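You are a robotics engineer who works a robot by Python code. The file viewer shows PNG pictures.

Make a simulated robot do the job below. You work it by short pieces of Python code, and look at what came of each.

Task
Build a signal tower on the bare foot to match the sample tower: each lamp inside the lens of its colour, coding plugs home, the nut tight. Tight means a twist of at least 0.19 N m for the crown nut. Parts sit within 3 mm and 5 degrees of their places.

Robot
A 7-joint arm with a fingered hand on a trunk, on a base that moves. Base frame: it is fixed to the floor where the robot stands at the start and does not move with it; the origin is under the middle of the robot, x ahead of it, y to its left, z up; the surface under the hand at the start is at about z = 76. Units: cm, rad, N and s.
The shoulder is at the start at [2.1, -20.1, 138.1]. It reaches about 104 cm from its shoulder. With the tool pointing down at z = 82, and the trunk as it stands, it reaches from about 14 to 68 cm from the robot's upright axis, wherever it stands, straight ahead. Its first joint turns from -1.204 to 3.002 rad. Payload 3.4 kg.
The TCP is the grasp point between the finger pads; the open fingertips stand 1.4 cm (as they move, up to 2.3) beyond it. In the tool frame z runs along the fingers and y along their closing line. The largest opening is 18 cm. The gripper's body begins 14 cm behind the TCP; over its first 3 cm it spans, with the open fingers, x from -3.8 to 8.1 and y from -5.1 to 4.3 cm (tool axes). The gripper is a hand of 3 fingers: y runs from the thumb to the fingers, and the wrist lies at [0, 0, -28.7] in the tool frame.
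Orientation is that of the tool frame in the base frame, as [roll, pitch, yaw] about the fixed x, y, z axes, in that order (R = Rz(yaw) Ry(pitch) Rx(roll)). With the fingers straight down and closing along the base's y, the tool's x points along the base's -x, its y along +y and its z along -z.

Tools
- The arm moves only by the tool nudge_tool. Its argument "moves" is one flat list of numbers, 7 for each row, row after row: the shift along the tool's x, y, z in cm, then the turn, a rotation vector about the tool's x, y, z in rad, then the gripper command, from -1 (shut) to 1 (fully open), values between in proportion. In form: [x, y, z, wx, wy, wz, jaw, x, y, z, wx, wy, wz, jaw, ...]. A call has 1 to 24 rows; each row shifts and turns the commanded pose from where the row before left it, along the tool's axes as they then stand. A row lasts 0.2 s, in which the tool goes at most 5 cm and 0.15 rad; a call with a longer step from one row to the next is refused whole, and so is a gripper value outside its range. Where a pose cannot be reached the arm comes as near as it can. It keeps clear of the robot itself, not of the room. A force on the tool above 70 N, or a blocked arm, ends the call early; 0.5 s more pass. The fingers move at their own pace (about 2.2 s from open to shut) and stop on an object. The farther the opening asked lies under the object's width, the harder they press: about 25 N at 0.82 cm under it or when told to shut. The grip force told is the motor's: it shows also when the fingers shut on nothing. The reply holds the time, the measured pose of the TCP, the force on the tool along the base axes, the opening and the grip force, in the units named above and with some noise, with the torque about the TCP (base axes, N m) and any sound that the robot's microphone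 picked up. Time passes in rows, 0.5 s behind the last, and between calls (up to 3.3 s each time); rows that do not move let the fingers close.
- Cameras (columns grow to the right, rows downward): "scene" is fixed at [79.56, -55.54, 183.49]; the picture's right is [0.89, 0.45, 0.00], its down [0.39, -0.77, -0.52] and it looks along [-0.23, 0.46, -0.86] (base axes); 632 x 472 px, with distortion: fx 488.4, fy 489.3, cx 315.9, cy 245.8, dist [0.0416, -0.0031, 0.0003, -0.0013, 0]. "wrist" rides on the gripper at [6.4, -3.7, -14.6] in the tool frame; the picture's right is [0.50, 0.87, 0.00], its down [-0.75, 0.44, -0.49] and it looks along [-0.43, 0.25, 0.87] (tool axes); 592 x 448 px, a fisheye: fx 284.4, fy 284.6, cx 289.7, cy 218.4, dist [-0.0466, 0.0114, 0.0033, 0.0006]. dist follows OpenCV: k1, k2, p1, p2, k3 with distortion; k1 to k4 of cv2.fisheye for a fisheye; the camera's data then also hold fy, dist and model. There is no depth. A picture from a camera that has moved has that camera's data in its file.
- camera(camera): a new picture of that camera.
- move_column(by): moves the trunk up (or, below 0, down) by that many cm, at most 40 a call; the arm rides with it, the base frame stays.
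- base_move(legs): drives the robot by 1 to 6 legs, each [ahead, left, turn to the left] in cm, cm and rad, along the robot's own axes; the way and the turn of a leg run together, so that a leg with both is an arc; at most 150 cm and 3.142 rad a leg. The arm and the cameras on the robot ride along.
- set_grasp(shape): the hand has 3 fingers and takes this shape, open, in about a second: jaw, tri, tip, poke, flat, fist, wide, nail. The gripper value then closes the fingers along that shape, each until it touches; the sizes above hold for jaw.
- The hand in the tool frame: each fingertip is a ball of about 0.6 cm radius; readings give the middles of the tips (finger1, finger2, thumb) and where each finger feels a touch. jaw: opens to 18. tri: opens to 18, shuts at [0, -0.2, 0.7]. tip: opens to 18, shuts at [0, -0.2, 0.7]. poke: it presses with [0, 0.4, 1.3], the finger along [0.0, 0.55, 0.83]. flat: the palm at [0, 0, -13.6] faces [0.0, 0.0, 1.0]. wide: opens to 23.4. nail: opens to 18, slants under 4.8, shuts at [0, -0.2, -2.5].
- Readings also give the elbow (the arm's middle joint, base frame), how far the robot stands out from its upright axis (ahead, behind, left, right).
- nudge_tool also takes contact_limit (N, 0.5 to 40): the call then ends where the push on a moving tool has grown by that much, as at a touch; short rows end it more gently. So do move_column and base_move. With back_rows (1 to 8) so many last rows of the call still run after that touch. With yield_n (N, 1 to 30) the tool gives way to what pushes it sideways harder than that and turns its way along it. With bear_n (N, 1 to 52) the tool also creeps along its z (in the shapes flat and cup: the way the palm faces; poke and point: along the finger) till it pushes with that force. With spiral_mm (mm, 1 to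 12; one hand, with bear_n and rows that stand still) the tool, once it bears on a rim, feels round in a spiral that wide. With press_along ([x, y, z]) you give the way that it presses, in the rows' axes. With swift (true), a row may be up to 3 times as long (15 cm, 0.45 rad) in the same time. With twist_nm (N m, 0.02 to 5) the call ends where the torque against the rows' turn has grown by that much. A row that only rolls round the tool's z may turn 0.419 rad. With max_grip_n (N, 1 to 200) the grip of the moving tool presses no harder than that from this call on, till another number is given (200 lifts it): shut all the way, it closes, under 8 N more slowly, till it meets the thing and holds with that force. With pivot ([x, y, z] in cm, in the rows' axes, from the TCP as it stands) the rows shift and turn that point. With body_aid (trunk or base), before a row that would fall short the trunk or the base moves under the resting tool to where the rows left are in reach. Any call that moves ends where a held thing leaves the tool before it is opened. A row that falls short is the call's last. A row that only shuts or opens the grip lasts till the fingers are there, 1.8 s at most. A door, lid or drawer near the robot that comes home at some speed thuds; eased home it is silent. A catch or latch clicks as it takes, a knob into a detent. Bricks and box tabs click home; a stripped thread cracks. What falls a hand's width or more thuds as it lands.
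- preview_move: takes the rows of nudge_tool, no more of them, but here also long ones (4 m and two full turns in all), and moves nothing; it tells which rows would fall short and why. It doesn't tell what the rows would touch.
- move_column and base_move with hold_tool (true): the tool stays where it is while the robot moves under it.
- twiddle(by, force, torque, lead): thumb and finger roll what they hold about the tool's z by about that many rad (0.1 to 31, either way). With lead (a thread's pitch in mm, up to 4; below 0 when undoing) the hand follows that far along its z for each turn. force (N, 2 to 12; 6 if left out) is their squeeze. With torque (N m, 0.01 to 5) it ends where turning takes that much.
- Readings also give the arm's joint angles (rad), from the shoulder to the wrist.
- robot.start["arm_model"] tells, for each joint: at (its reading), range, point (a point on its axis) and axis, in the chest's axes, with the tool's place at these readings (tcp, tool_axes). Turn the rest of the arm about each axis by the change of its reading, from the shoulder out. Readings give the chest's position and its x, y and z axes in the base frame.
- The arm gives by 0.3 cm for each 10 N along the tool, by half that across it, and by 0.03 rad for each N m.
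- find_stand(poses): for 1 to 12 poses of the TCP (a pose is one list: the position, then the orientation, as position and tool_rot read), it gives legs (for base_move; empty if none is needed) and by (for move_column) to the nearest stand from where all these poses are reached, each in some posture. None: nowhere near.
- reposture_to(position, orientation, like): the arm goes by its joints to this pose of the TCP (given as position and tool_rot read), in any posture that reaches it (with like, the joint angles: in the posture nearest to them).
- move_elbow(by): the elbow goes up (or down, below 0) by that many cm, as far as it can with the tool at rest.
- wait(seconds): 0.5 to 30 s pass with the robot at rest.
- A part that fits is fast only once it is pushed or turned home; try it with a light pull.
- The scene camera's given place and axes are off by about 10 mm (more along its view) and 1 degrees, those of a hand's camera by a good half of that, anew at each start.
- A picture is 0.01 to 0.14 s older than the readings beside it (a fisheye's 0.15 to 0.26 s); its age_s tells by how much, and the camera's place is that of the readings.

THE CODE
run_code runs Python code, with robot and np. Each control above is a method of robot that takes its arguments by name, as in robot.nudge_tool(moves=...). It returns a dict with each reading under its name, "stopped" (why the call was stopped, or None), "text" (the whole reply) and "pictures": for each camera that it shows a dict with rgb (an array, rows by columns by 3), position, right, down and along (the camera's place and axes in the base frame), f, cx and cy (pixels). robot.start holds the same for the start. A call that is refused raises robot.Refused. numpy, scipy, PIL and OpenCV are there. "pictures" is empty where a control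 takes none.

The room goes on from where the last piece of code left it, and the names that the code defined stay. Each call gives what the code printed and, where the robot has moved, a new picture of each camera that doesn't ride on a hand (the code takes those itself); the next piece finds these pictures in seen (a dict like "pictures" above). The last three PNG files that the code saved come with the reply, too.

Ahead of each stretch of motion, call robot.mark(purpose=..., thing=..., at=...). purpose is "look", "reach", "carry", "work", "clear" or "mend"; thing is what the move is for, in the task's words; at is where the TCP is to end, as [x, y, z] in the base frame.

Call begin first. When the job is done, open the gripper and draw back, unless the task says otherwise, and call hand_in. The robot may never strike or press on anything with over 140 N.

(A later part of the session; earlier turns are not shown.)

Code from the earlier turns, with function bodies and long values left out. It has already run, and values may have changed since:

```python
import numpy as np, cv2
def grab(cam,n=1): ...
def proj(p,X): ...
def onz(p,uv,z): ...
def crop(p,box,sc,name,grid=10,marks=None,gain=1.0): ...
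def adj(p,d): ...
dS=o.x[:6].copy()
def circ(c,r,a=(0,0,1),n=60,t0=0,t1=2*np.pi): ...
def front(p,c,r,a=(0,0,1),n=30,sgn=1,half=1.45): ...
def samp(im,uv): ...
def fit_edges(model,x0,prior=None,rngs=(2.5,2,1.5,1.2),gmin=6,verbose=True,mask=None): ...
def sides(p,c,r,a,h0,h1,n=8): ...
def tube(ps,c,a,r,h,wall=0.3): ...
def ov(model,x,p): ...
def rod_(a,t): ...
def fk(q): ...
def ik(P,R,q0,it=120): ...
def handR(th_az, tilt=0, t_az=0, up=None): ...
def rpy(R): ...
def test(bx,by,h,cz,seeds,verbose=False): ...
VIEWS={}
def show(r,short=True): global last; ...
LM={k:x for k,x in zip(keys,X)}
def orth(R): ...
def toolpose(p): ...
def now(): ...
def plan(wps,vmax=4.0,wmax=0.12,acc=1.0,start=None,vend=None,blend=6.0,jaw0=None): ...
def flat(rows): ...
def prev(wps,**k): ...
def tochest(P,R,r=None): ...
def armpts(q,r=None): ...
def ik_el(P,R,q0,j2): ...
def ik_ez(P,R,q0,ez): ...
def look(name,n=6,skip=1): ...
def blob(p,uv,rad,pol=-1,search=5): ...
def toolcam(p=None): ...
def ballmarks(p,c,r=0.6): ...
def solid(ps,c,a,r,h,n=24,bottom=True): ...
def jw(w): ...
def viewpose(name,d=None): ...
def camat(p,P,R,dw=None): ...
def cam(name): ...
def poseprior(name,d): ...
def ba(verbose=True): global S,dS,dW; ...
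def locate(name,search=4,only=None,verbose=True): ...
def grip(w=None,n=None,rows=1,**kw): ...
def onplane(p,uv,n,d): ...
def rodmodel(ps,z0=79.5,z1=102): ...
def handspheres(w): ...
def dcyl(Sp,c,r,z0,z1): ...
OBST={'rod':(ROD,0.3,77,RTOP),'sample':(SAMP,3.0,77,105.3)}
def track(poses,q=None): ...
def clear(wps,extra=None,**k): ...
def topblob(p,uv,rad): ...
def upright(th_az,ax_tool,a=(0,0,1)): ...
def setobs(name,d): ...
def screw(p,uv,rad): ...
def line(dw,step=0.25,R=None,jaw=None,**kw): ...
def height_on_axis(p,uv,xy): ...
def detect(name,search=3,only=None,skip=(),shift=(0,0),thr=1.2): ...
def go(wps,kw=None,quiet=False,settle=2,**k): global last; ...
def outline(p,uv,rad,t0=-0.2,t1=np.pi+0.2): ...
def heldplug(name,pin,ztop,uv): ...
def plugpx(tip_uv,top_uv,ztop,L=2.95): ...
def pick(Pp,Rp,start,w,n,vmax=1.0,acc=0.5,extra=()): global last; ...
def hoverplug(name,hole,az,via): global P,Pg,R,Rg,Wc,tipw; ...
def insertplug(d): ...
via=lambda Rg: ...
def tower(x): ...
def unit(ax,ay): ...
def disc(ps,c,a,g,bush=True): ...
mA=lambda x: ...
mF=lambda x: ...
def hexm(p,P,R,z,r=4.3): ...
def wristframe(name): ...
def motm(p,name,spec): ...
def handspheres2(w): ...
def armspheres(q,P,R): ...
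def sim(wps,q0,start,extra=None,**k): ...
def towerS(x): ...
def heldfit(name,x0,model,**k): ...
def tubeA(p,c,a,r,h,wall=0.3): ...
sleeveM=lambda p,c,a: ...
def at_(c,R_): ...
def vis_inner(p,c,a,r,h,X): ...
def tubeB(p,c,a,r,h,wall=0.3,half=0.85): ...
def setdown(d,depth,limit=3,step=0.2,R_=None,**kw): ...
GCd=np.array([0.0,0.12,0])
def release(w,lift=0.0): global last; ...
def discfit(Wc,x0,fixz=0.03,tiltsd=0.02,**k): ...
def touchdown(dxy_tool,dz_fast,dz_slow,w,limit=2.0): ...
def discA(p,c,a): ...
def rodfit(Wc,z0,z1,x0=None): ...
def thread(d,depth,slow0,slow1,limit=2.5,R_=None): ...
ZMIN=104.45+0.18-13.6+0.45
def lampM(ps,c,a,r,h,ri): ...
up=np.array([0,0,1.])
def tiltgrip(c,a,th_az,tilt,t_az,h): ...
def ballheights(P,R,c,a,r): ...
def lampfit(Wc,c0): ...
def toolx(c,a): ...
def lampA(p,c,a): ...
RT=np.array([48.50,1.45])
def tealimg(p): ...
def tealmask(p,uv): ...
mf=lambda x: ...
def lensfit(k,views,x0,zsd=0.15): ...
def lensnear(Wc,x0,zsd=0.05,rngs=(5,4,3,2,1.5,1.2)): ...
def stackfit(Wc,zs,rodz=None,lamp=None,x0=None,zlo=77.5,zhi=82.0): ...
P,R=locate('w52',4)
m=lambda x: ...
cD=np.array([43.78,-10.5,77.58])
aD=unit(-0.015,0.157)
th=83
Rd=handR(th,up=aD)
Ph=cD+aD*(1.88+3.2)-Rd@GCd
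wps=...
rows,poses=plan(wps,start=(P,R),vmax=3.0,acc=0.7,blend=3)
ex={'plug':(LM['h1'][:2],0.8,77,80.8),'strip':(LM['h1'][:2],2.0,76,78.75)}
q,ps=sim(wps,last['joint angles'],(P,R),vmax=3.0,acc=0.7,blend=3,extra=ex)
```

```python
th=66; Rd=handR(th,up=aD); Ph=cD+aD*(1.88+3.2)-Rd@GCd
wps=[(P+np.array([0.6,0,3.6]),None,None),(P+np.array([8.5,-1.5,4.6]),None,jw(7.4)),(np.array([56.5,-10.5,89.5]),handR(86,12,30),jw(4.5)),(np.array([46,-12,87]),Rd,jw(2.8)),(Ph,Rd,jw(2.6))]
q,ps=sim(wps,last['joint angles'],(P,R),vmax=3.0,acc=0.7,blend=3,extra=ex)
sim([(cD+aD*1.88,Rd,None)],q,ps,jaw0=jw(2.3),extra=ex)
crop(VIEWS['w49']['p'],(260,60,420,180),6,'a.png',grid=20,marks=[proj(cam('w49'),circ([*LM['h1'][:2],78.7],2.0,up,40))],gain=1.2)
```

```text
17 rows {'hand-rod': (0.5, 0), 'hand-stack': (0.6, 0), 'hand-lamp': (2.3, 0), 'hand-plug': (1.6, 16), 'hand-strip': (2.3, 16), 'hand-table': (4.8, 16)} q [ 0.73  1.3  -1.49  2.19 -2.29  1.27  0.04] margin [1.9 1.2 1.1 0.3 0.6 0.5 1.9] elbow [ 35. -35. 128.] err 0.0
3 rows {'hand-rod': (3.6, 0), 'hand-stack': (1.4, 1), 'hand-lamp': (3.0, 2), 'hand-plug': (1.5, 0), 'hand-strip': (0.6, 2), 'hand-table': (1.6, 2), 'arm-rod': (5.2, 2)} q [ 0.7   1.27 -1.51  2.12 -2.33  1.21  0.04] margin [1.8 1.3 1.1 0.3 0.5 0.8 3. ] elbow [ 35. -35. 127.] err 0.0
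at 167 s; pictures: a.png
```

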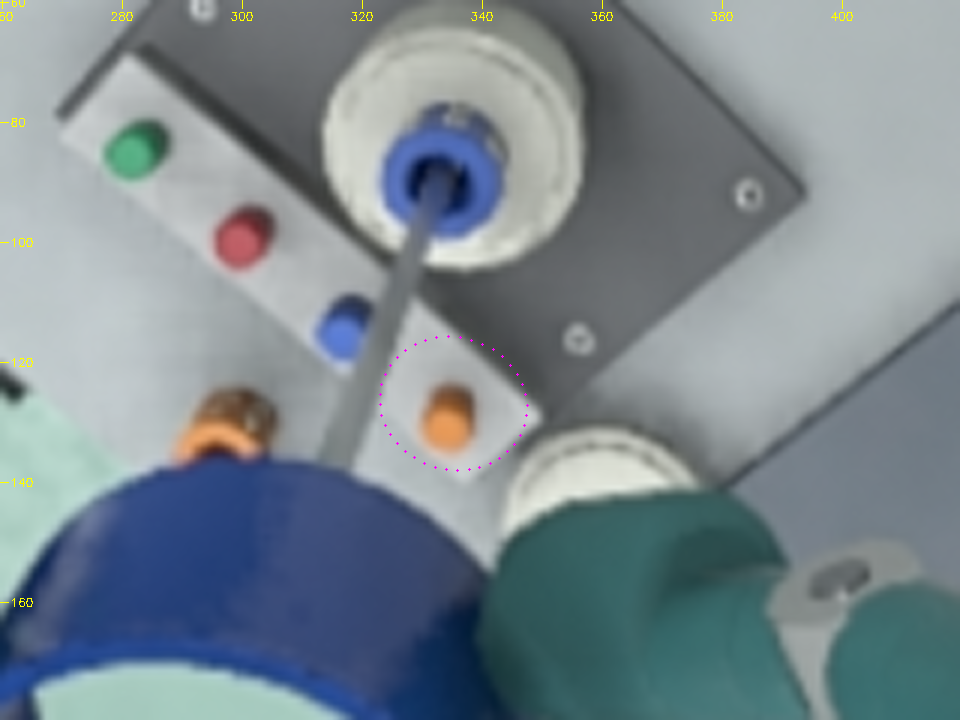

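```python
W49=cam('w49')
cn=np.array([np.ravel(onz(W49,uv,78.7)) for uv in((350,128.7),(337.5,140),(269,81),(281,68.5))]); print(cn.round(2))
from matplotlib.path import Path as _P
def dbox(H_,cn,z):
    out=[]
    for x_,y_,z_,r_ in H_:
        d=cv2.pointPolygonTest(cn[:,:2].astype(np.float32).reshape(-1,1,2),(float(x_),float(y_)),True); d=max(-d,0)
        out.append(np.hypot(d,max(z_-z,0))-r_)
    return min(out)
```

```text
[[44.81 -6.28 78.7 ]
 [41.83 -6.7  78.7 ]
 [40.11  8.   78.7 ]
 [43.05  8.2  78.7 ]]
Traceback (most recent call last):
  File "code112", line 3, in <module>
    from matplotlib.path import Path as _P
ModuleNotFoundError: No module named 'matplotlib'
at 167 s; pictures: none, as the robot has not moved
```

```python
def dbox(H_,cn,z):
    out=[]
    for x_,y_,z_,r_ in H_:
        d=cv2.pointPolygonTest(cn[:,:2].astype(np.float32).reshape(-1,1,2),(float(x_),float(y_)),True); d=max(-d,0)
        out.append(np.hypot(d,max(z_-z,0))-r_)
    return min(out)
for th in (30,40,50,60,66,75,83):
    Rt=handR(th,up=aD); o=[]
    for w in (2.3,1.2):
        H_=handspheres2(w); H_[:,:3]=cD+aD*1.88+H_[:,:3]@Rt.T
        o+=[round(dbox(H_,cn,78.7),2),round(dcyl(H_,*ex['plug']).min(),1),round(dcyl(H_,*OBST['stack']).min(),1),round(dcyl(H_,*OBST['rod']).min(),1)]
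    print(th,o)
print(handspheres2(2.3).round(1)[:40])
```

```text
30 [np.float64(1.19), np.float64(2.6), np.float64(3.4), np.float64(5.3), np.float64(1.38), np.float64(2.7), np.float64(3.4), np.float64(5.3)]
40 [np.float64(1.4), np.float64(2.8), np.float64(2.5), np.float64(5.1), np.float64(1.57), np.float64(2.9), np.float64(2.5), np.float64(5.1)]
50 [np.float64(0.97), np.float64(2.3), np.float64(1.8), np.float64(4.4), np.float64(1.24), np.float64(2.5), np.float64(1.9), np.float64(4.5)]
60 [np.float64(0.61), np.float64(1.9), np.float64(1.4), np.float64(4.1), np.float64(0.98), np.float64(2.0), np.float64(1.5), np.float64(4.2)]
66 [np.float64(0.46), np.float64(1.6), np.float64(1.4), np.float64(4.0), np.float64(0.85), np.float64(1.7), np.float64(1.5), np.float64(4.1)]
75 [np.float64(0.27), np.float64(1.2), np.float64(1.6), np.float64(4.2), np.float64(0.7), np.float64(1.4), np.float64(1.6), np.float64(4.3)]
83 [np.float64(0.16), np.float64(0.9), np.float64(2.0), np.float64(4.2), np.float64(0.6), np.float64(1.2), np.float64(2.0), np.float64(4.2)]
[[  2.6   1.5 -16.    1.2]
 [  3.    1.8 -14.6   1.2]
 [  3.5   2.  -13.2   1.2]
 [  3.9   2.3 -11.8   1.2]
 [  4.4   2.5 -10.5   1.2]
 [  4.8   2.8  -9.1   1.2]
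 [  5.3   3.1  -7.7   1.2]
 [  5.3   3.1  -7.7   0.8]
 [  4.9   2.8  -6.9   0.8]
 [  4.5   2.6  -6.2   0.8]
 [  4.1   2.4  -5.4   0.8]
 [  3.7   2.1  -4.6   0.8]
 [  3.3   1.9  -3.9   0.8]
 [  2.9   1.7  -3.1   0.8]
 [  2.9   1.7  -3.1   0.6]
 [  2.7   1.5  -2.5   0.6]
 [  2.4   1.4  -1.8   0.6]
 [  2.2   1.3  -1.2   0.6]
 [  2.    1.1  -0.6   0.6]
 [  1.7   1.    0.1   0.6]
 [  1.5   0.9   0.7   0.6]
 [  2.1   1.2   0.3   1.1]
 [  2.4   1.4  -0.4   1.1]
 [ -2.6   1.5 -16.    1.2]
 [ -3.    1.8 -14.6   1.2]
 [ -3.5   2.  -13.2   1.2]
 [ -3.9   2.3 -11.8   1.2]
 [ -4.4   2.5 -10.5   1.2]
 [ -4.8   2.8  -9.1   1.2]
 [ -5.3   3.1  -7.7   1.2]
 [ -5.3   3.1  -7.7   0.8]
 [ -4.9   2.8  -6.9   0.8]
 [ -4.5   2.6  -6.2   0.8]
 [ -4.1   2.4  -5.4   0.8]
 [ -3.7   2.1  -4.6   0.8]
 [ -3.3   1.9  -3.9   0.8]
 [ -2.9   1.7  -3.1   0.8]
 [ -2.9   1.7  -3.1   0.6]
 [ -2.7   1.5  -2.5   0.6]
 [ -2.4   1.4  -1.8   0.6]]
at 167 s; pictures: none, as the robot has not moved
```

```python
th=48; Rd=handR(th,up=aD); Ph=cD+aD*(1.88+3.2)-Rd@GCd
wps=[(P+np.array([0.6,0,3.6]),None,None),(P+np.array([8.5,-1.5,4.6]),None,jw(7.4)),(np.array([56.5,-10.5,89.5]),handR(78,12,30),jw(4.5)),(np.array([46,-12,87]),handR(52,9,90),jw(2.8)),(Ph,Rd,jw(2.6))]
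q,ps=sim(wps,last['joint angles'],(P,R),vmax=3.2,wmax=0.14,acc=0.7,blend=3,extra=ex)
rows,poses=plan(wps,start=(P,R),vmax=3.2,wmax=0.14,acc=0.7,blend=3)
cl=[]
for i,((Pp,Rp),row) in enumerate(zip(poses,rows)):
    H_=handspheres2((row[6]+1)*9); H_[:,:3]=Pp+H_[:,:3]@Rp.T; cl.append((round(float(dcyl(H_,*OBST['rod']).min()),1),round(float(dcyl(H_,*OBST['stack']).min()),1)))
print(cl)
assert min(c[0] for c in cl[3:])>2 and min(c[1] for c in cl[3:])>2
robot.mark(purpose='reach',thing='second disc',at=[float(v) for v in cD+aD*1.88])
r=go(wps,start=(P,R),vmax=3.2,wmax=0.14,acc=0.7,blend=3)
look('w53'); P,R=locate('w53',4); Wc=cam('w53')
xd,mk=discfit(Wc,[*cD,-0.015,0.157],fixz=0.04,tiltsd=0.02,rngs=(5,4,3,2,1.5,1.2))
crop(VIEWS['w53']['p'],(190,70,410,290),4,'a.png',grid=20,marks=mk,gain=1.1)
print(R.T@(xd[:3]+unit(*xd[3:5])*0.35-P),R.T@unit(*xd[3:5]))
```

```text
18 rows {'hand-rod': (0.5, 0), 'hand-stack': (0.6, 0), 'hand-lamp': (2.3, 0), 'hand-plug': (2.3, 17), 'hand-strip': (2.7, 17), 'hand-table': (4.9, 17)} q [ 0.72  1.31 -1.47  2.19 -2.29  1.27  0.35] margin [1.9 1.2 1.1 0.3 0.6 0.5 1.9] elbow [ 35. -35. 128.] err 0.0
[(0.5, 0.6), (0.7, 0.9), (1.4, 1.8), (2.8, 2.6), (4.5, 3.8), (5.9, 4.8), (6.4, 4.9), (7.3, 5.4), (8.8, 6.7), (9.4, 7.6), (8.2, 7.3), (6.9, 6.6), (6.2, 6.6), (5.8, 6.5), (5.2, 5.5), (4.6, 4.3), (4.2, 3.5), (4.0, 3.0)]
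20 rows; stopped None
clock: 171.1
position: [43.74, -9.53, 82.71]
tool_rot: [3.029, -0.115, -0.725]
contact_force: [0.6, 0.2, -0.6]
mean force: [-0.27, -0.29, -0.08]
torque: [0.03, 0.0, -0.01]
grip_width: 2.52
grip_force: 0.1
fingertips: [[1.7, 0.91, 0.65], [-1.67, 1.01, 0.71], [0.0, -1.94, 0.64]]
joint angles: [0.724, 1.288, -1.464, 2.203, -2.292, 1.311, 0.367]
elbow: [35.01, -35.35, 127.1]
joints allow a turn about the tool's z of: [2.793, -3.491]
trunk travel left (down, up): [-48.4, 5.9]
w53 at [43.88 -9.67 82.82] tilt [-0.011  0.159] corr [ 0.18 -0.22  0.21] {'p1': 0.1, 'p2': 0.1, 'p3': 0.1, 'p4': 0.4, 'laO': 0.2, 'm1a': 0.4, 'm2a': 1.3, 'fs1': 0.3}
fit [ 43.782 -10.498  77.553  -0.016   0.161] sd [0.013 0.009 0.037 0.006 0.007] medres px 0.19 n 86
[-0.12681245  0.08785091  4.97906217] [-0.00319884  0.00334144 -0.99998931]
at 171 s; pictures: scene, a.png
```

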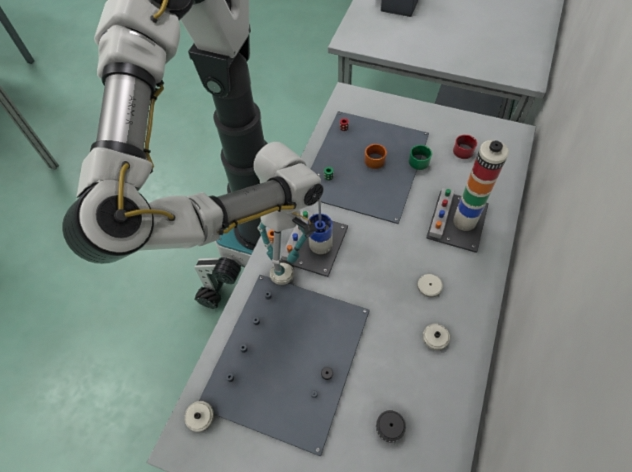

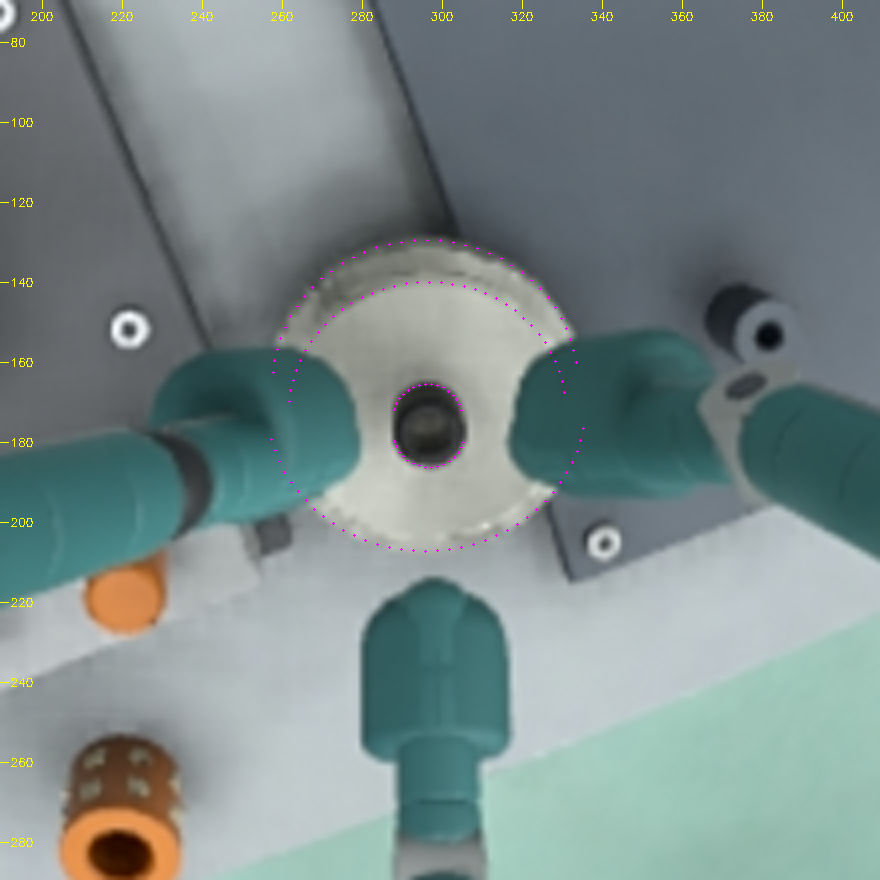

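```python
Sp=grab('scene',8); Sc=adj(Sp,dS)
crop(Sp,(285,190,355,270),12,'b.png',grid=20,marks=[proj(Sc,circ([*RT,86.17],2.94,up,50)),proj(Sc,front(Sc,np.array([*RT,82.55]),2.94,up,30))],gain=1.2)
t=R.T@(xd[:3]+unit(*xd[3:5])*0.35-P)
r=touchdown(t[:2]-GCd[:2],2.8,1.2,2.3)
print((np.array(r['position'])-np.array(VIEWS['w53']['r']['position']))@R[:,2])
r=grip(None,10)
look('w54'); P,R=locate('w54',4)
xh,ah,TC,mk=heldfit('w54',toolx(xd[:3],unit(*xd[3:5])),discA,rngs=(4,3,2,1.5,1.2))
crop(VIEWS['w54']['p'],(190,70,410,290),4,'a.png',grid=20,marks=mk,gain=1.1)
```

```text
clock: 173.9
position: [43.78, -9.96, 79.61]
tool_rot: [3.029, -0.113, -0.727]
contact_force: [0.3, 1.3, 1.0]
torque: [0.0, -0.04, 0.0]
grip_width: 2.38
grip_force: 0.0
fingertips: [[1.56, 0.91, 0.68], [-1.58, 1.0, 0.75], [0.0, -1.81, 0.69]]
touch: [-, -, [0.03, -2.11, 1.43]]
joint angles: [0.681, 1.255, -1.482, 2.131, -2.335, 1.253, 0.365]
elbow: [35.23, -34.56, 126.5]
joints allow a turn about the tool's z of: [2.793, -3.491]
trunk travel left (down, up): [-48.4, 5.8]
stopped in row 11: the force on the tool changed by as much as was asked; the commanded pose now lies on the row's line, as far along as the tool got
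3.1291565699958133
stopped None
clock: 174.9
position: [43.77, -9.97, 79.61]
tool_rot: [3.029, -0.113, -0.727]
contact_force: [0.1, 0.5, 1.2]
mean force: [-0.12, 0.46, 1.25]
torque: [-0.06, -0.04, -0.01]
grip_width: 0.65
grip_force: 9.2
fingertips: [[1.34, 0.79, 0.64], [-1.0, 0.57, 0.79], [-0.05, -0.72, 0.74]]
touch: [[1.0, 0.56, 0.94], [-0.5, 0.48, 0.79], [-0.01, -0.15, 0.68]]
joint angles: [0.682, 1.255, -1.482, 2.131, -2.335, 1.253, 0.365]
elbow: [35.23, -34.56, 126.5]
joints allow a turn about the tool's z of: [2.793, -3.491]
trunk travel left (down, up): [-48.4, 5.8]
w54 at [43.69 -9.91 79.51] tilt [-0.009  0.159] corr [ 0.04 -0.08 -0.02] {'p1': 0.1, 'p2': 0.1, 'p3': 0.1, 'laO': 0.7, 'm1a': 0.4, 'm2a': 1.0, 'fs1': 0.2}
fit [ 1.422 -0.504 -1.843 -0.05  -0.196] sd [0.016 0.025 0.051 0.011 0.013] medres px 0.11 n 30
centre [ 1.42 -0.5  -1.84] lean 11.4 toward tool az -104.0
at 175 s; pictures: scene, b.png, a.png
```

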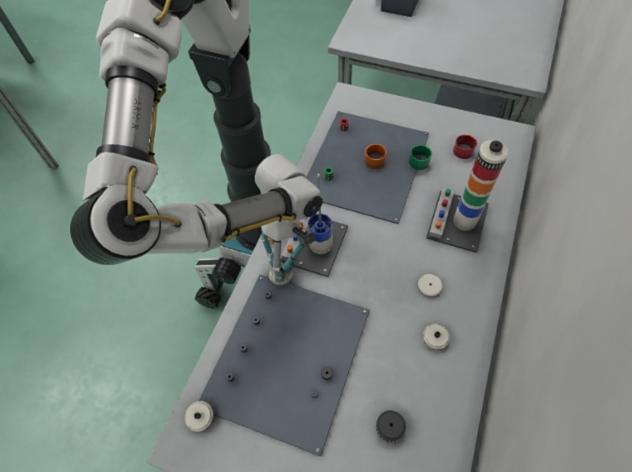

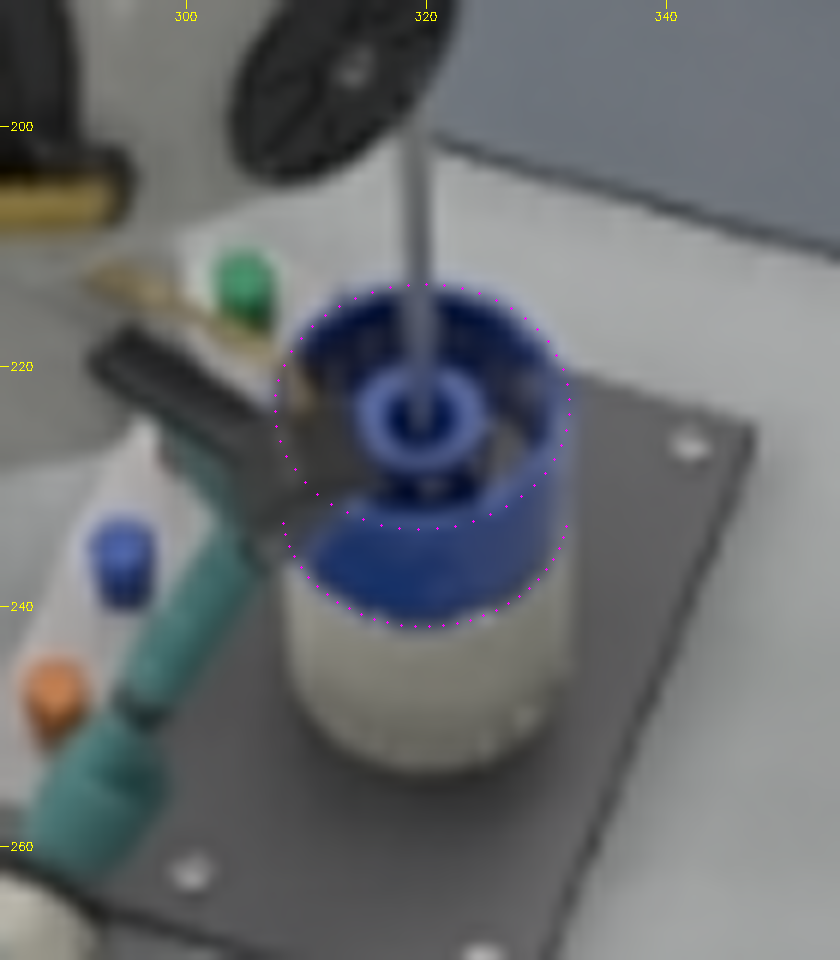

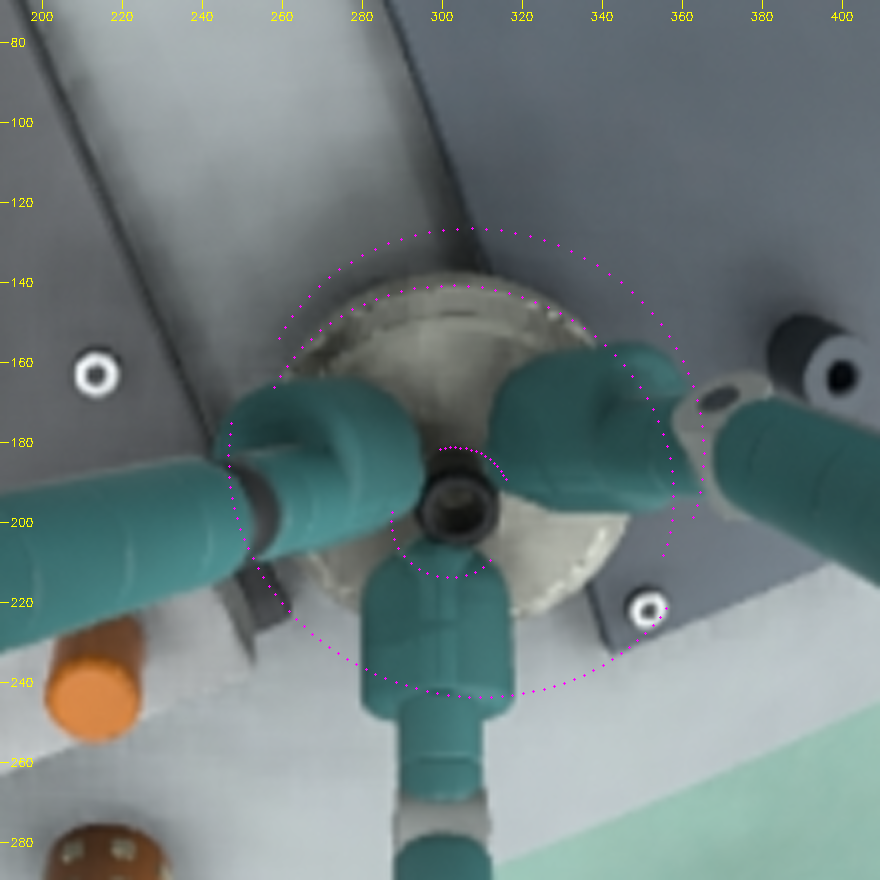

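```python
x0=np.array(toolx(xd[:3],unit(*xd[3:5]))); print(x0)
x0[:2]=[0.15,0.4]
xh,ah,TC,mk=heldfit('w54',x0,discA,rngs=(2.5,2,1.5,1.2),prior=lambda x:np.r_[(x[2]-1.9)/0.05,x[3:5]/0.03])
crop(VIEWS['w54']['p'],(240,120,370,250),7,'a.png',grid=20,marks=mk,gain=1.1)
print(P+R@xh[:3],R@ah)
```

```text
[ 0.23252371  0.15215539  2.02948622 -0.00476778  0.00363166]
fit [ 0.179  0.291  1.907 -0.009  0.02 ] sd [0.009 0.01  0.028 0.01  0.006] medres px 0.17 n 68
centre [0.18 0.29 1.91] lean 1.3 toward tool az 114.0
[ 43.64852198 -10.54526828  77.68318598] [-0.02960204  0.14957685  0.98830693]
at 175 s; pictures: a.png
```

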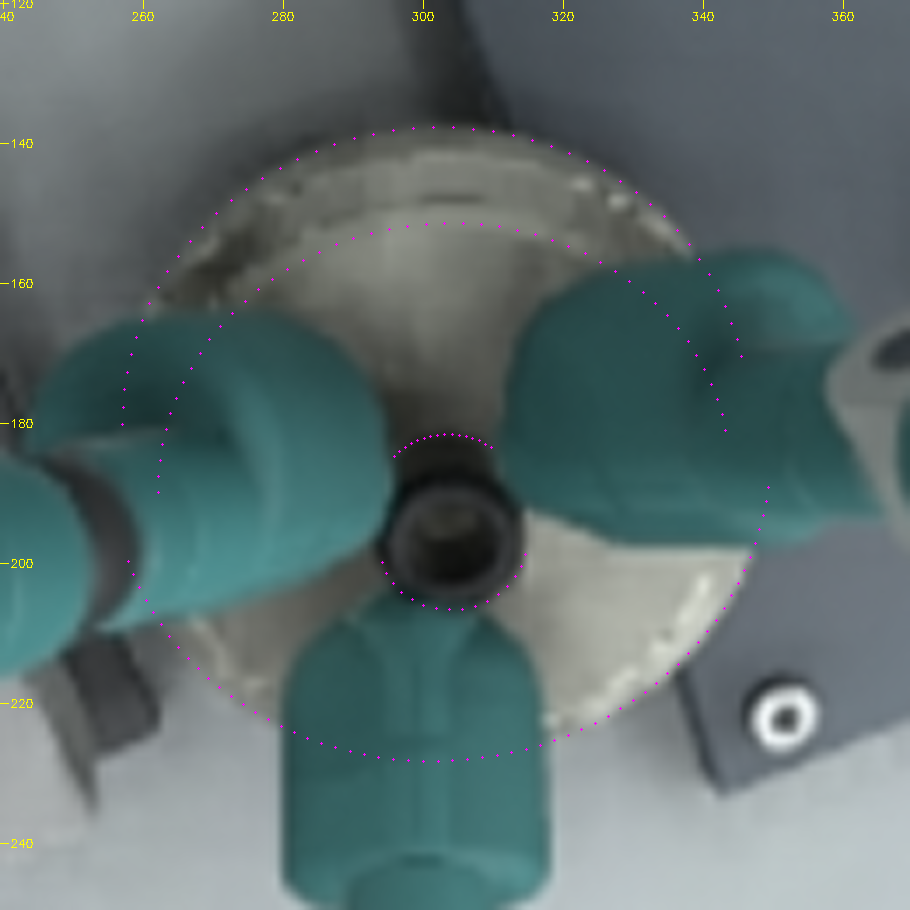

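```python
HC=xh[:3]-ah*1.4; HA=ah.copy(); Ru=upright(100,np.array([0,0,-1.]))
wps=[(P+np.array([0,0,5]),handR(52,5,90),None),(at_([44.5,-10,101],Ru),handR(90),None),(at_([46.5,-4.5,107.3],Ru),Ru,None),(at_([RT[0],RT[1],106.6],Ru),Ru,None),(at_([RT[0],RT[1],105.6],Ru),Ru,None)]
k=dict(vmax=3.6,wmax=0.14,acc=0.7,vend=0.4,blend=4)
sim(wps,last['joint angles'],(P,R),jaw0=jw(1),**k)
rows,poses=plan(wps,start=(P,R),**k)
print([( (Pp+Rp@HC).round(1).tolist()) for Pp,Rp in poses])
prev(wps,start=(P,R),**k)
```

```text
17 rows {'hand-rod': (3.0, 16), 'hand-stack': (1.9, 0), 'hand-lamp': (3.6, 0), 'hand-table': (2.5, 0), 'arm-rod': (5.4, 0)} q [ 1.15  1.2  -1.1   2.36 -1.63  1.73 -0.48] margin [1.8 0.9 1.1 0.1 0.6 0.3 2.3] elbow [ 41. -33. 132.] err 0.0
[[43.7, -10.7, 77.0], [43.7, -10.7, 78.3], [43.7, -10.6, 80.4], [43.8, -10.5, 83.1], [43.9, -10.4, 86.5], [44.1, -10.3, 90.0], [44.2, -10.2, 93.5], [44.3, -10.1, 97.1], [44.6, -9.5, 100.4], [45.2, -8.0, 103.3], [46.0, -5.9, 105.6], [46.7, -3.8, 106.8], [47.4, -1.8, 107.0], [48.0, -0.1, 106.8], [48.4, 1.2, 106.6], [48.5, 1.4, 106.0], [48.5, 1.4, 105.6]]
17 rows: every row is in reach
fingertips at the last pose, as now bent (base frame): [[49.6, 1.1, 108.3], [47.3, 0.9, 108.2], [48.1, 2.3, 108.3]]
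at 175 s; pictures: scene
```

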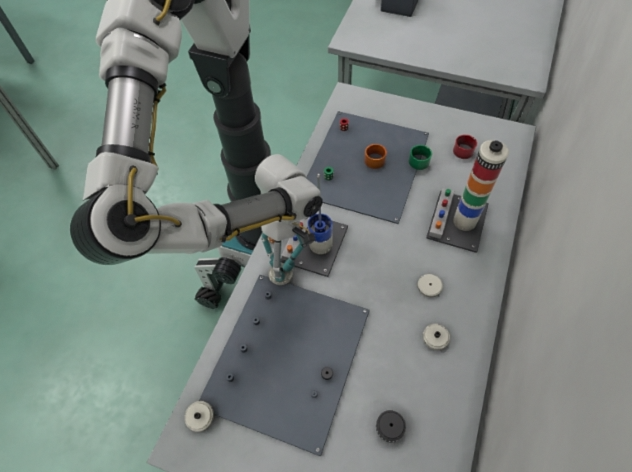

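```python
robot.mark(purpose='carry',thing='second disc',at=[float(RT[0]),float(RT[1]),91.5])
r=go(wps,start=(P,R),**k)
look('w55'); P,R=locate('w55',4); Wc=cam('w55')
xh,ah,TC,mk=heldfit('w55',xh,discA,rngs=(4,3,2,1.5,1.2),prior=lambda x:np.r_[(x[2]-1.92)/0.05,x[3:5]/0.05])
crop(VIEWS['w55']['p'],(220,20,380,250),5,'a.png',grid=20,marks=mk+[proj(Wc,[[RT[0],RT[1],z] for z in (104.4,100,95,90,86.2)])],gain=1.1)
HC=xh[:3]-ah*1.4
print(P+R@HC,R@ah)
```

```text
19 rows; stopped None
clock: 178.9
position: [48.23, 1.69, 109.11]
tool_rot: [-3.137, -0.005, 0.176]
contact_force: [0.1, -0.1, -1.1]
mean force: [0.16, 0.15, -0.29]
torque: [-0.05, 0.01, -0.02]
grip_width: 0.65
grip_force: 7.5
fingertips: [[1.22, 0.72, 0.68], [-0.79, 0.42, 0.7], [-0.02, -0.67, 0.62]]
touch: [[0.82, 0.59, 0.68], [-0.4, 0.55, 0.7], [0.06, -0.03, 0.65]]
joint angles: [1.201, 1.183, -1.124, 2.381, -1.6, 1.737, -0.442]
elbow: [41.98, -33.07, 132.34]
joints allow a turn about the tool's z of: [3.491, -2.443]
trunk travel left (down, up): [-48.4, 5.8]
w55 at [ 48.17   1.54 109.12] tilt [-0.004 -0.005] corr [ 0.02 -0.06  0.09] {'p1': 0.2, 'p2': 0.1, 'nut': 0.2, 'm1b': 0.6, 'm2a': 0.8, 'fs2': 0.4, 'fs3': 0.4}
fit [ 0.062  0.622  2.524 -0.026  0.049] sd [0.011 0.012 0.044 0.007 0.008] medres px 0.16 n 69
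centre [0.06 0.62 2.52] lean 3.2 toward tool az 118.0
[ 48.38186992   1.03563373 105.19504069] [-0.0203713  -0.0580403   0.99810648]
at 179 s; pictures: scene, a.png
```

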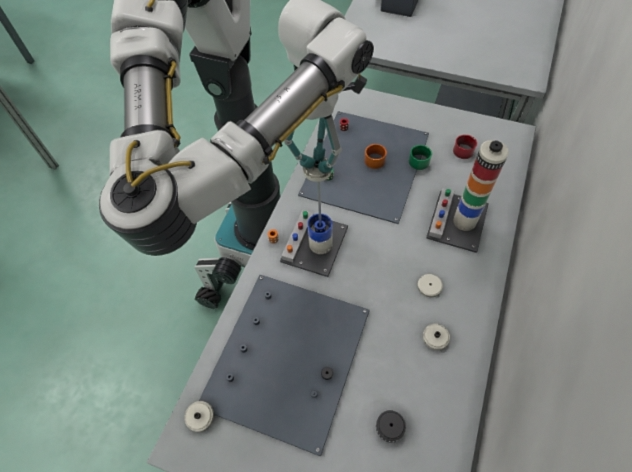

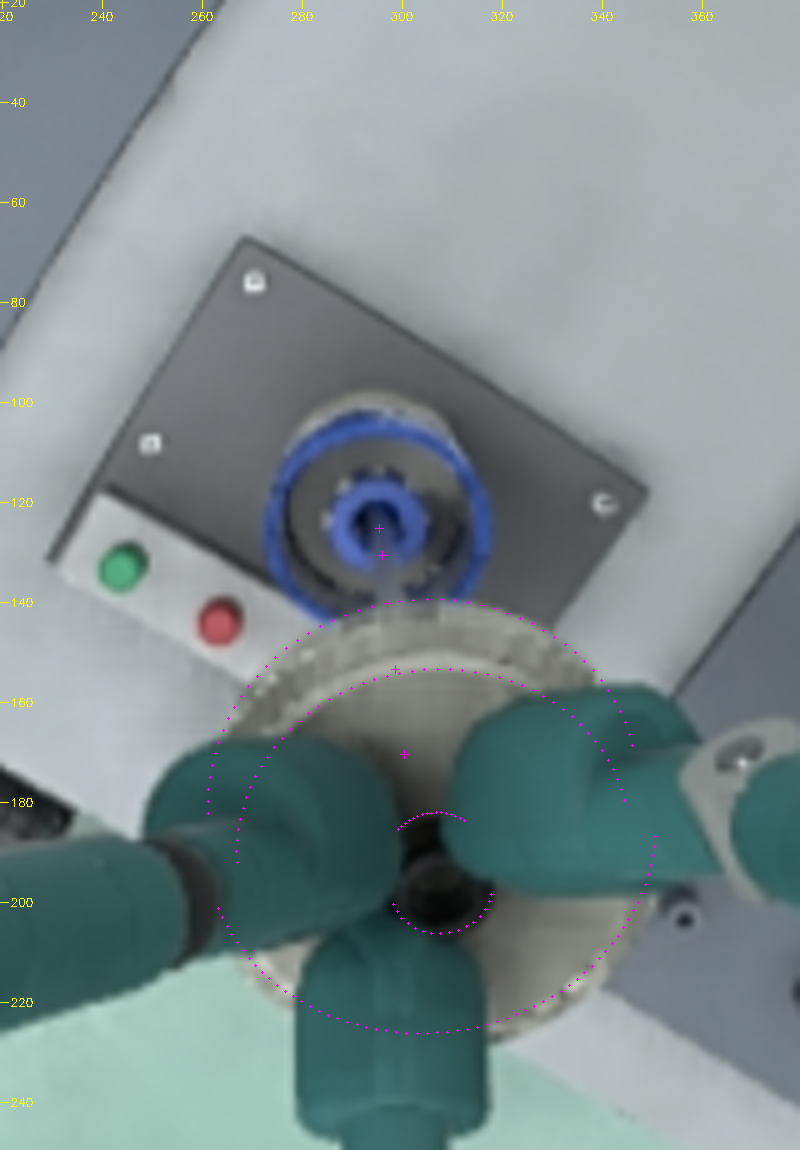

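```python
best=[]
for x0 in ([0.15,0.55,1.95,0,0],[0.1,0.55,1.95,0.05,0],[0.1,0.55,1.95,-0.05,0.03],[0.15,0.5,1.95,-0.05,-0.03]):
    xx,aa,TC,mk=heldfit('w55',np.array(x0),discA,rngs=(2.5,2,1.5,1.2),prior=lambda x:np.r_[(x[2]-1.92)/0.1,x[3:5]/0.1]); best.append((xx,aa,mk))
crop(VIEWS['w55']['p'],(245,125,365,245),8,'a.png',grid=20,marks=best[0][2],gain=1.3)
crop(VIEWS['w55']['p'],(245,125,365,245),8,'b.png',grid=20,gain=1.6)
crop(VIEWS['w54']['p'],(245,125,365,245),8,'c.png',grid=20,gain=1.6)
```

```text
fit [ 0.184  0.525  1.86  -0.01   0.014] sd [0.01  0.009 0.03  0.007 0.007] medres px 0.17 n 69
centre [0.18 0.52 1.86] lean 1.0 toward tool az 126.0
fit [ 0.186  0.525  1.854 -0.011  0.012] sd [0.01  0.009 0.029 0.007 0.008] medres px 0.16 n 67
centre [0.19 0.52 1.85] lean 0.9 toward tool az 132.0
fit [ 0.186  0.524  1.853 -0.01   0.014] sd [0.009 0.009 0.029 0.007 0.007] medres px 0.16 n 68
centre [0.19 0.52 1.85] lean 1.0 toward tool az 125.0
fit [ 0.184  0.524  1.858 -0.01   0.014] sd [0.01  0.009 0.029 0.007 0.007] medres px 0.17 n 68
centre [0.18 0.52 1.86] lean 1.0 toward tool az 125.0
at 179 s; pictures: a.png, b.png, c.png
```

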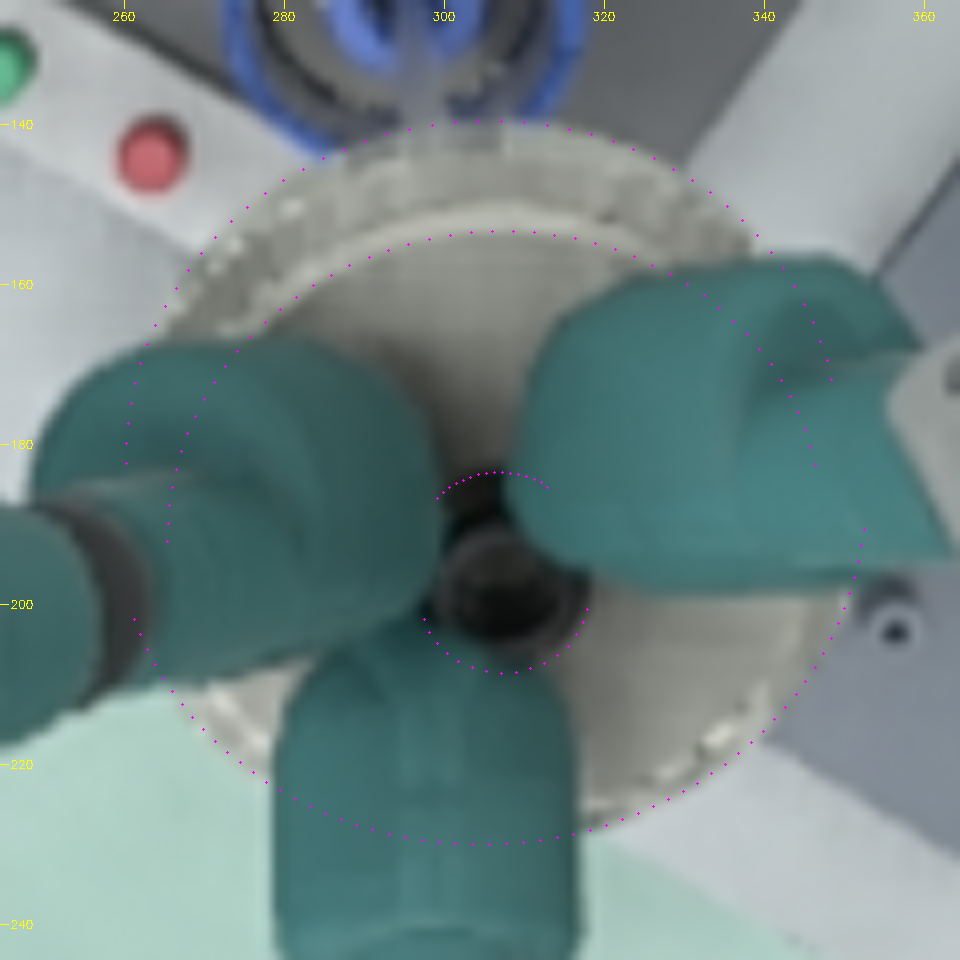

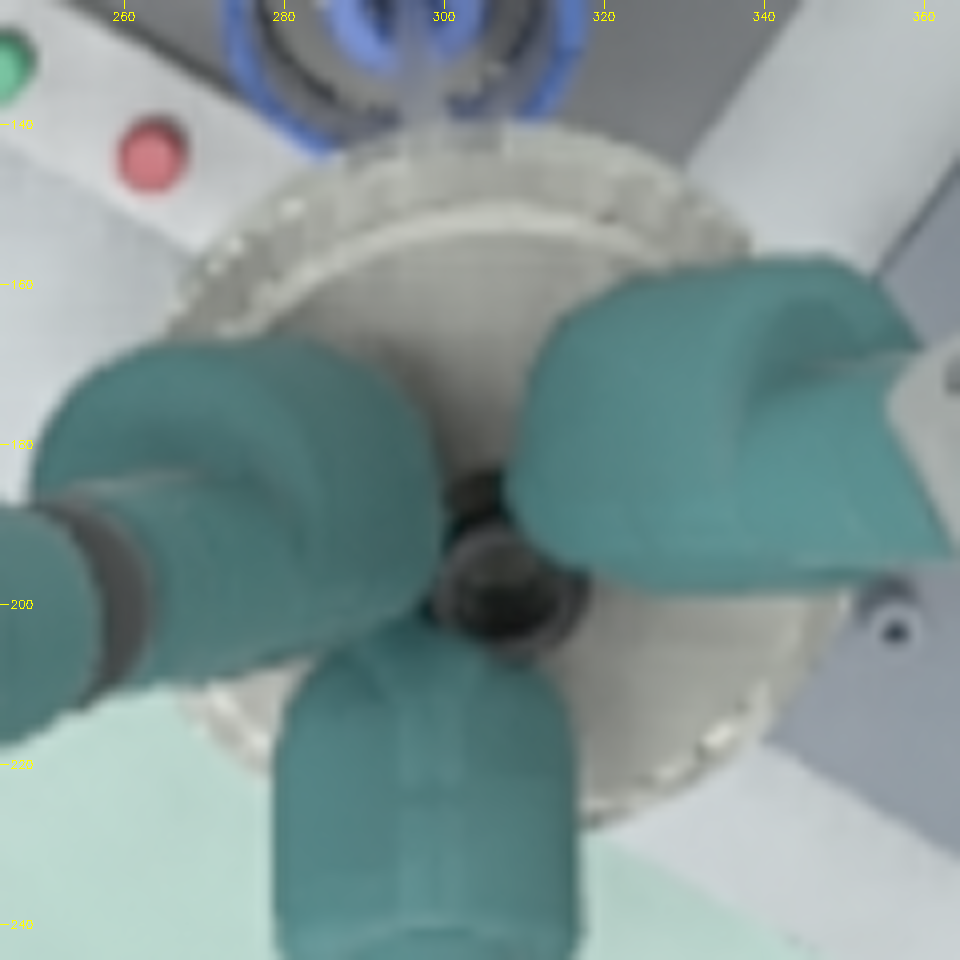

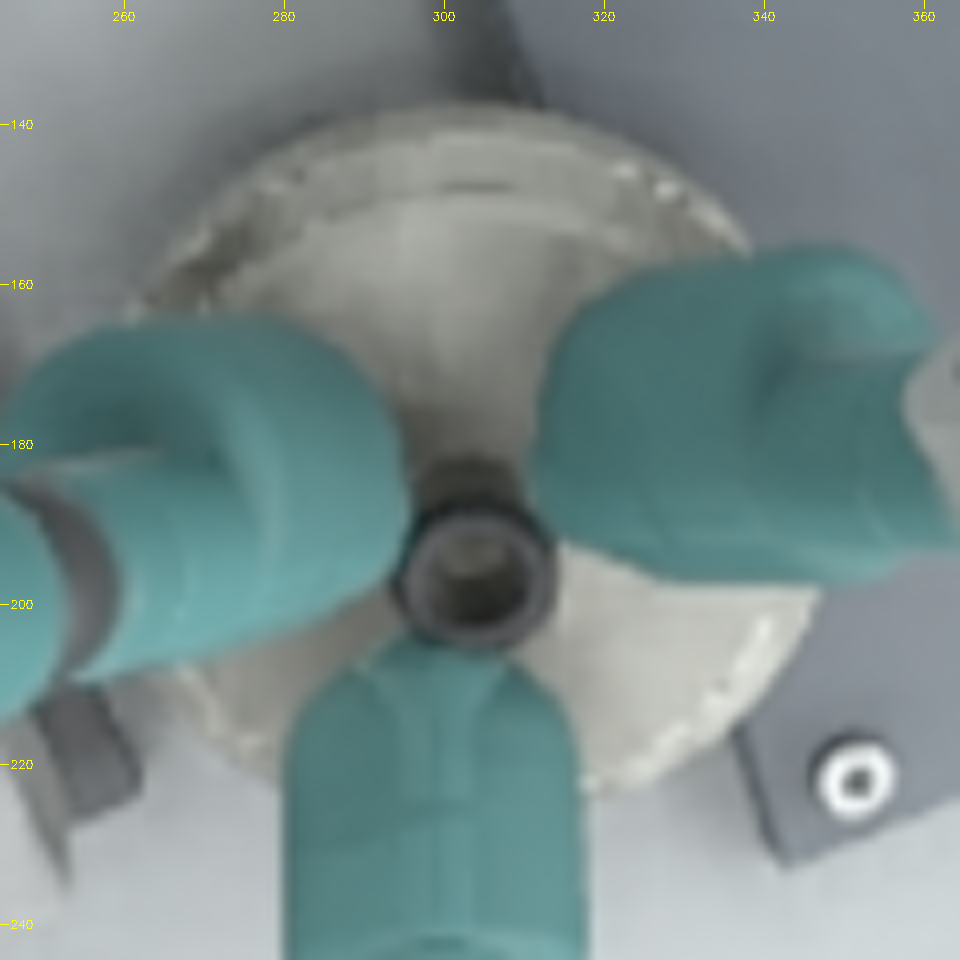

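```python
xh,ah,_=best[0]; HC=xh[:3]-ah*1.4; c=P+R@HC; d=np.array(RT)-c[:2]; print(c,R@ah,d)
r=thread(d,4.5,0.7,1.9)
look('w56'); P,R=locate('w56',4); Wc=cam('w56')
xh2,ah2,TC,mk=heldfit('w56',xh,discA,rngs=(2.5,2,1.5,1.2),prior=lambda x:np.r_[(x[2]-1.88)/0.1,x[3:5]/0.1])
crop(VIEWS['w56']['p'],(235,100,375,260),6,'a.png',grid=20,marks=mk+[proj(Wc,[[RT[0],RT[1],104.4]])],gain=1.3)
print(P+R@(xh2[:3]-ah2*1.4),R@ah2)
```

```text
[ 48.4694126    1.0964102  105.85832008] [-0.01110363 -0.0205739   0.9997267 ] [0.0305874 0.3535898]
clock: 182.5
position: [48.26, 1.81, 104.18]
tool_rot: [-3.135, -0.006, 0.176]
contact_force: [0.8, -0.3, 0.3]
torque: [0.04, -0.01, 0.0]
grip_width: 0.64
grip_force: 6.6
fingertips: [[1.22, 0.72, 0.68], [-0.79, 0.42, 0.7], [-0.02, -0.67, 0.62]]
touch: [[0.81, 0.61, 0.68], [-0.39, 0.55, 0.72], [0.03, -0.11, 0.72]]
joint angles: [1.105, 1.182, -1.178, 2.372, -1.728, 1.66, -0.457]
elbow: [41.5, -32.85, 130.13]
joints allow a turn about the tool's z of: [3.491, -2.443]
trunk travel left (down, up): [-47.7, 6.5]
w56 at [ 48.25   1.83 104.26] tilt [-0.004 -0.005] corr [-0.01 -0.1   0.06] {'p1': 0.2, 'p2': 0.1, 'p3': 0.1, 'nut': 0.2, 'm1b': 1.1, 'm2a': 0.8, 'fs2': 0.3, 'fs3': 0.1}
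fit [ 0.188  0.519  1.875 -0.013  0.02 ] sd [0.008 0.011 0.032 0.006 0.007] medres px 0.15 n 72
centre [0.19 0.52 1.88] lean 1.3 toward tool az 122.0
[ 48.55303656   1.39591847 100.98731075] [-0.01244889 -0.02700778  0.99955774]
at 182 s; pictures: scene, a.png
```

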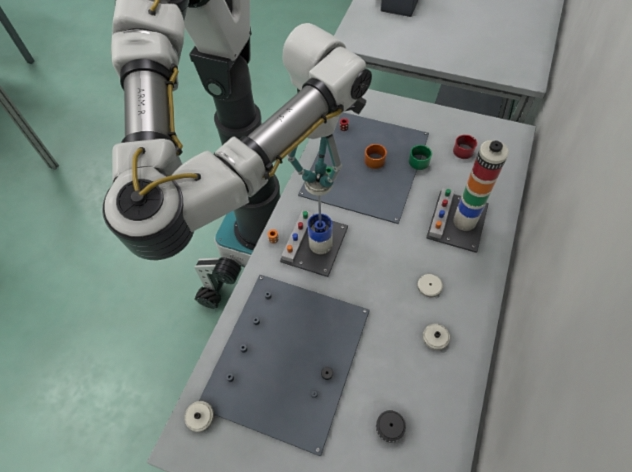

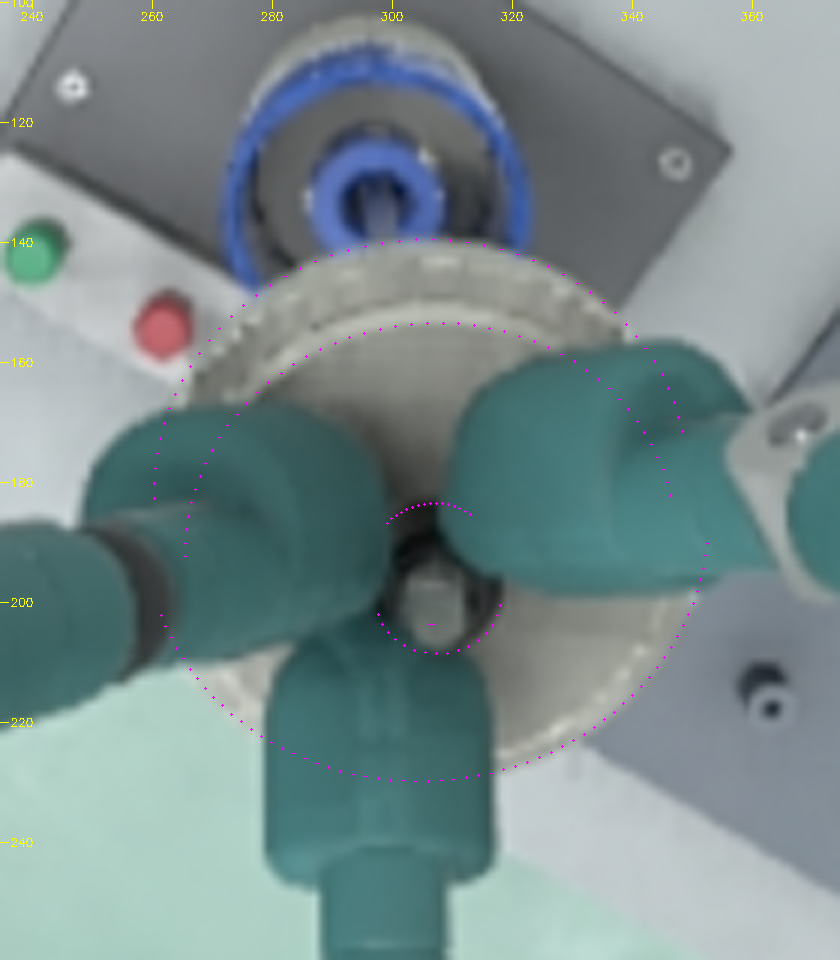

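```python
r=line([-0.03,0.03,ZMIN-P[2]],step=0.8,R=R,contact_limit=4)
look('w57'); P,R=locate('w57',4); Wc=cam('w57')
xh2,ah2,TC,mk=heldfit('w57',xh,discA,rngs=(2.5,2,1.5,1.2),prior=lambda x:np.r_[(x[2]-1.88)/0.1,x[3:5]/0.1])
crop(VIEWS['w57']['p'],(150,60,450,448),3,'a.png',grid=20,marks=mk+[proj(Wc,[[RT[0],RT[1],104.4]])],gain=1.3)
print(P+R@(xh2[:3]-ah2*1.4),R@ah2)
```

```text
stopped None
clock: 188.2
position: [48.21, 1.87, 91.59]
tool_rot: [-3.135, -0.006, 0.176]
contact_force: [-0.5, -0.3, 0.1]
torque: [-0.01, -0.01, 0.02]
grip_width: 0.64
grip_force: 7.6
fingertips: [[1.22, 0.72, 0.68], [-0.79, 0.42, 0.7], [0.0, -0.51, 0.7]]
touch: [[0.78, 0.73, 0.77], [-0.43, 0.52, 0.7], [0.06, -0.14, 0.67]]
joint angles: [0.881, 1.147, -1.311, 2.262, -2.028, 1.454, -0.501]
elbow: [40.51, -32.36, 125.76]
joints allow a turn about the tool's z of: [3.84, -2.618]
trunk travel left (down, up): [-47.7, 6.5]
w57 at [48.14  1.93 91.66] tilt [-0.004 -0.007] corr [ 0.07 -0.07  0.05] {'p1': 0.2, 'p2': 0.1, 'nut': 0.2, 'laO': 0.3, 'm1a': 0.3, 'm1b': 1.4, 'fs2': 0.2, 'fs3': 0.0}
fit [ 0.216  0.545  1.766 -0.015  0.02 ] sd [0.008 0.009 0.025 0.007 0.007] medres px 0.14 n 76
centre [0.22 0.54 1.77] lean 1.4 toward tool az 126.0
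[48.48101938  1.48130087 88.49046696] [-0.01505791 -0.02905314  0.99946448]
at 188 s; pictures: scene, a.png
```

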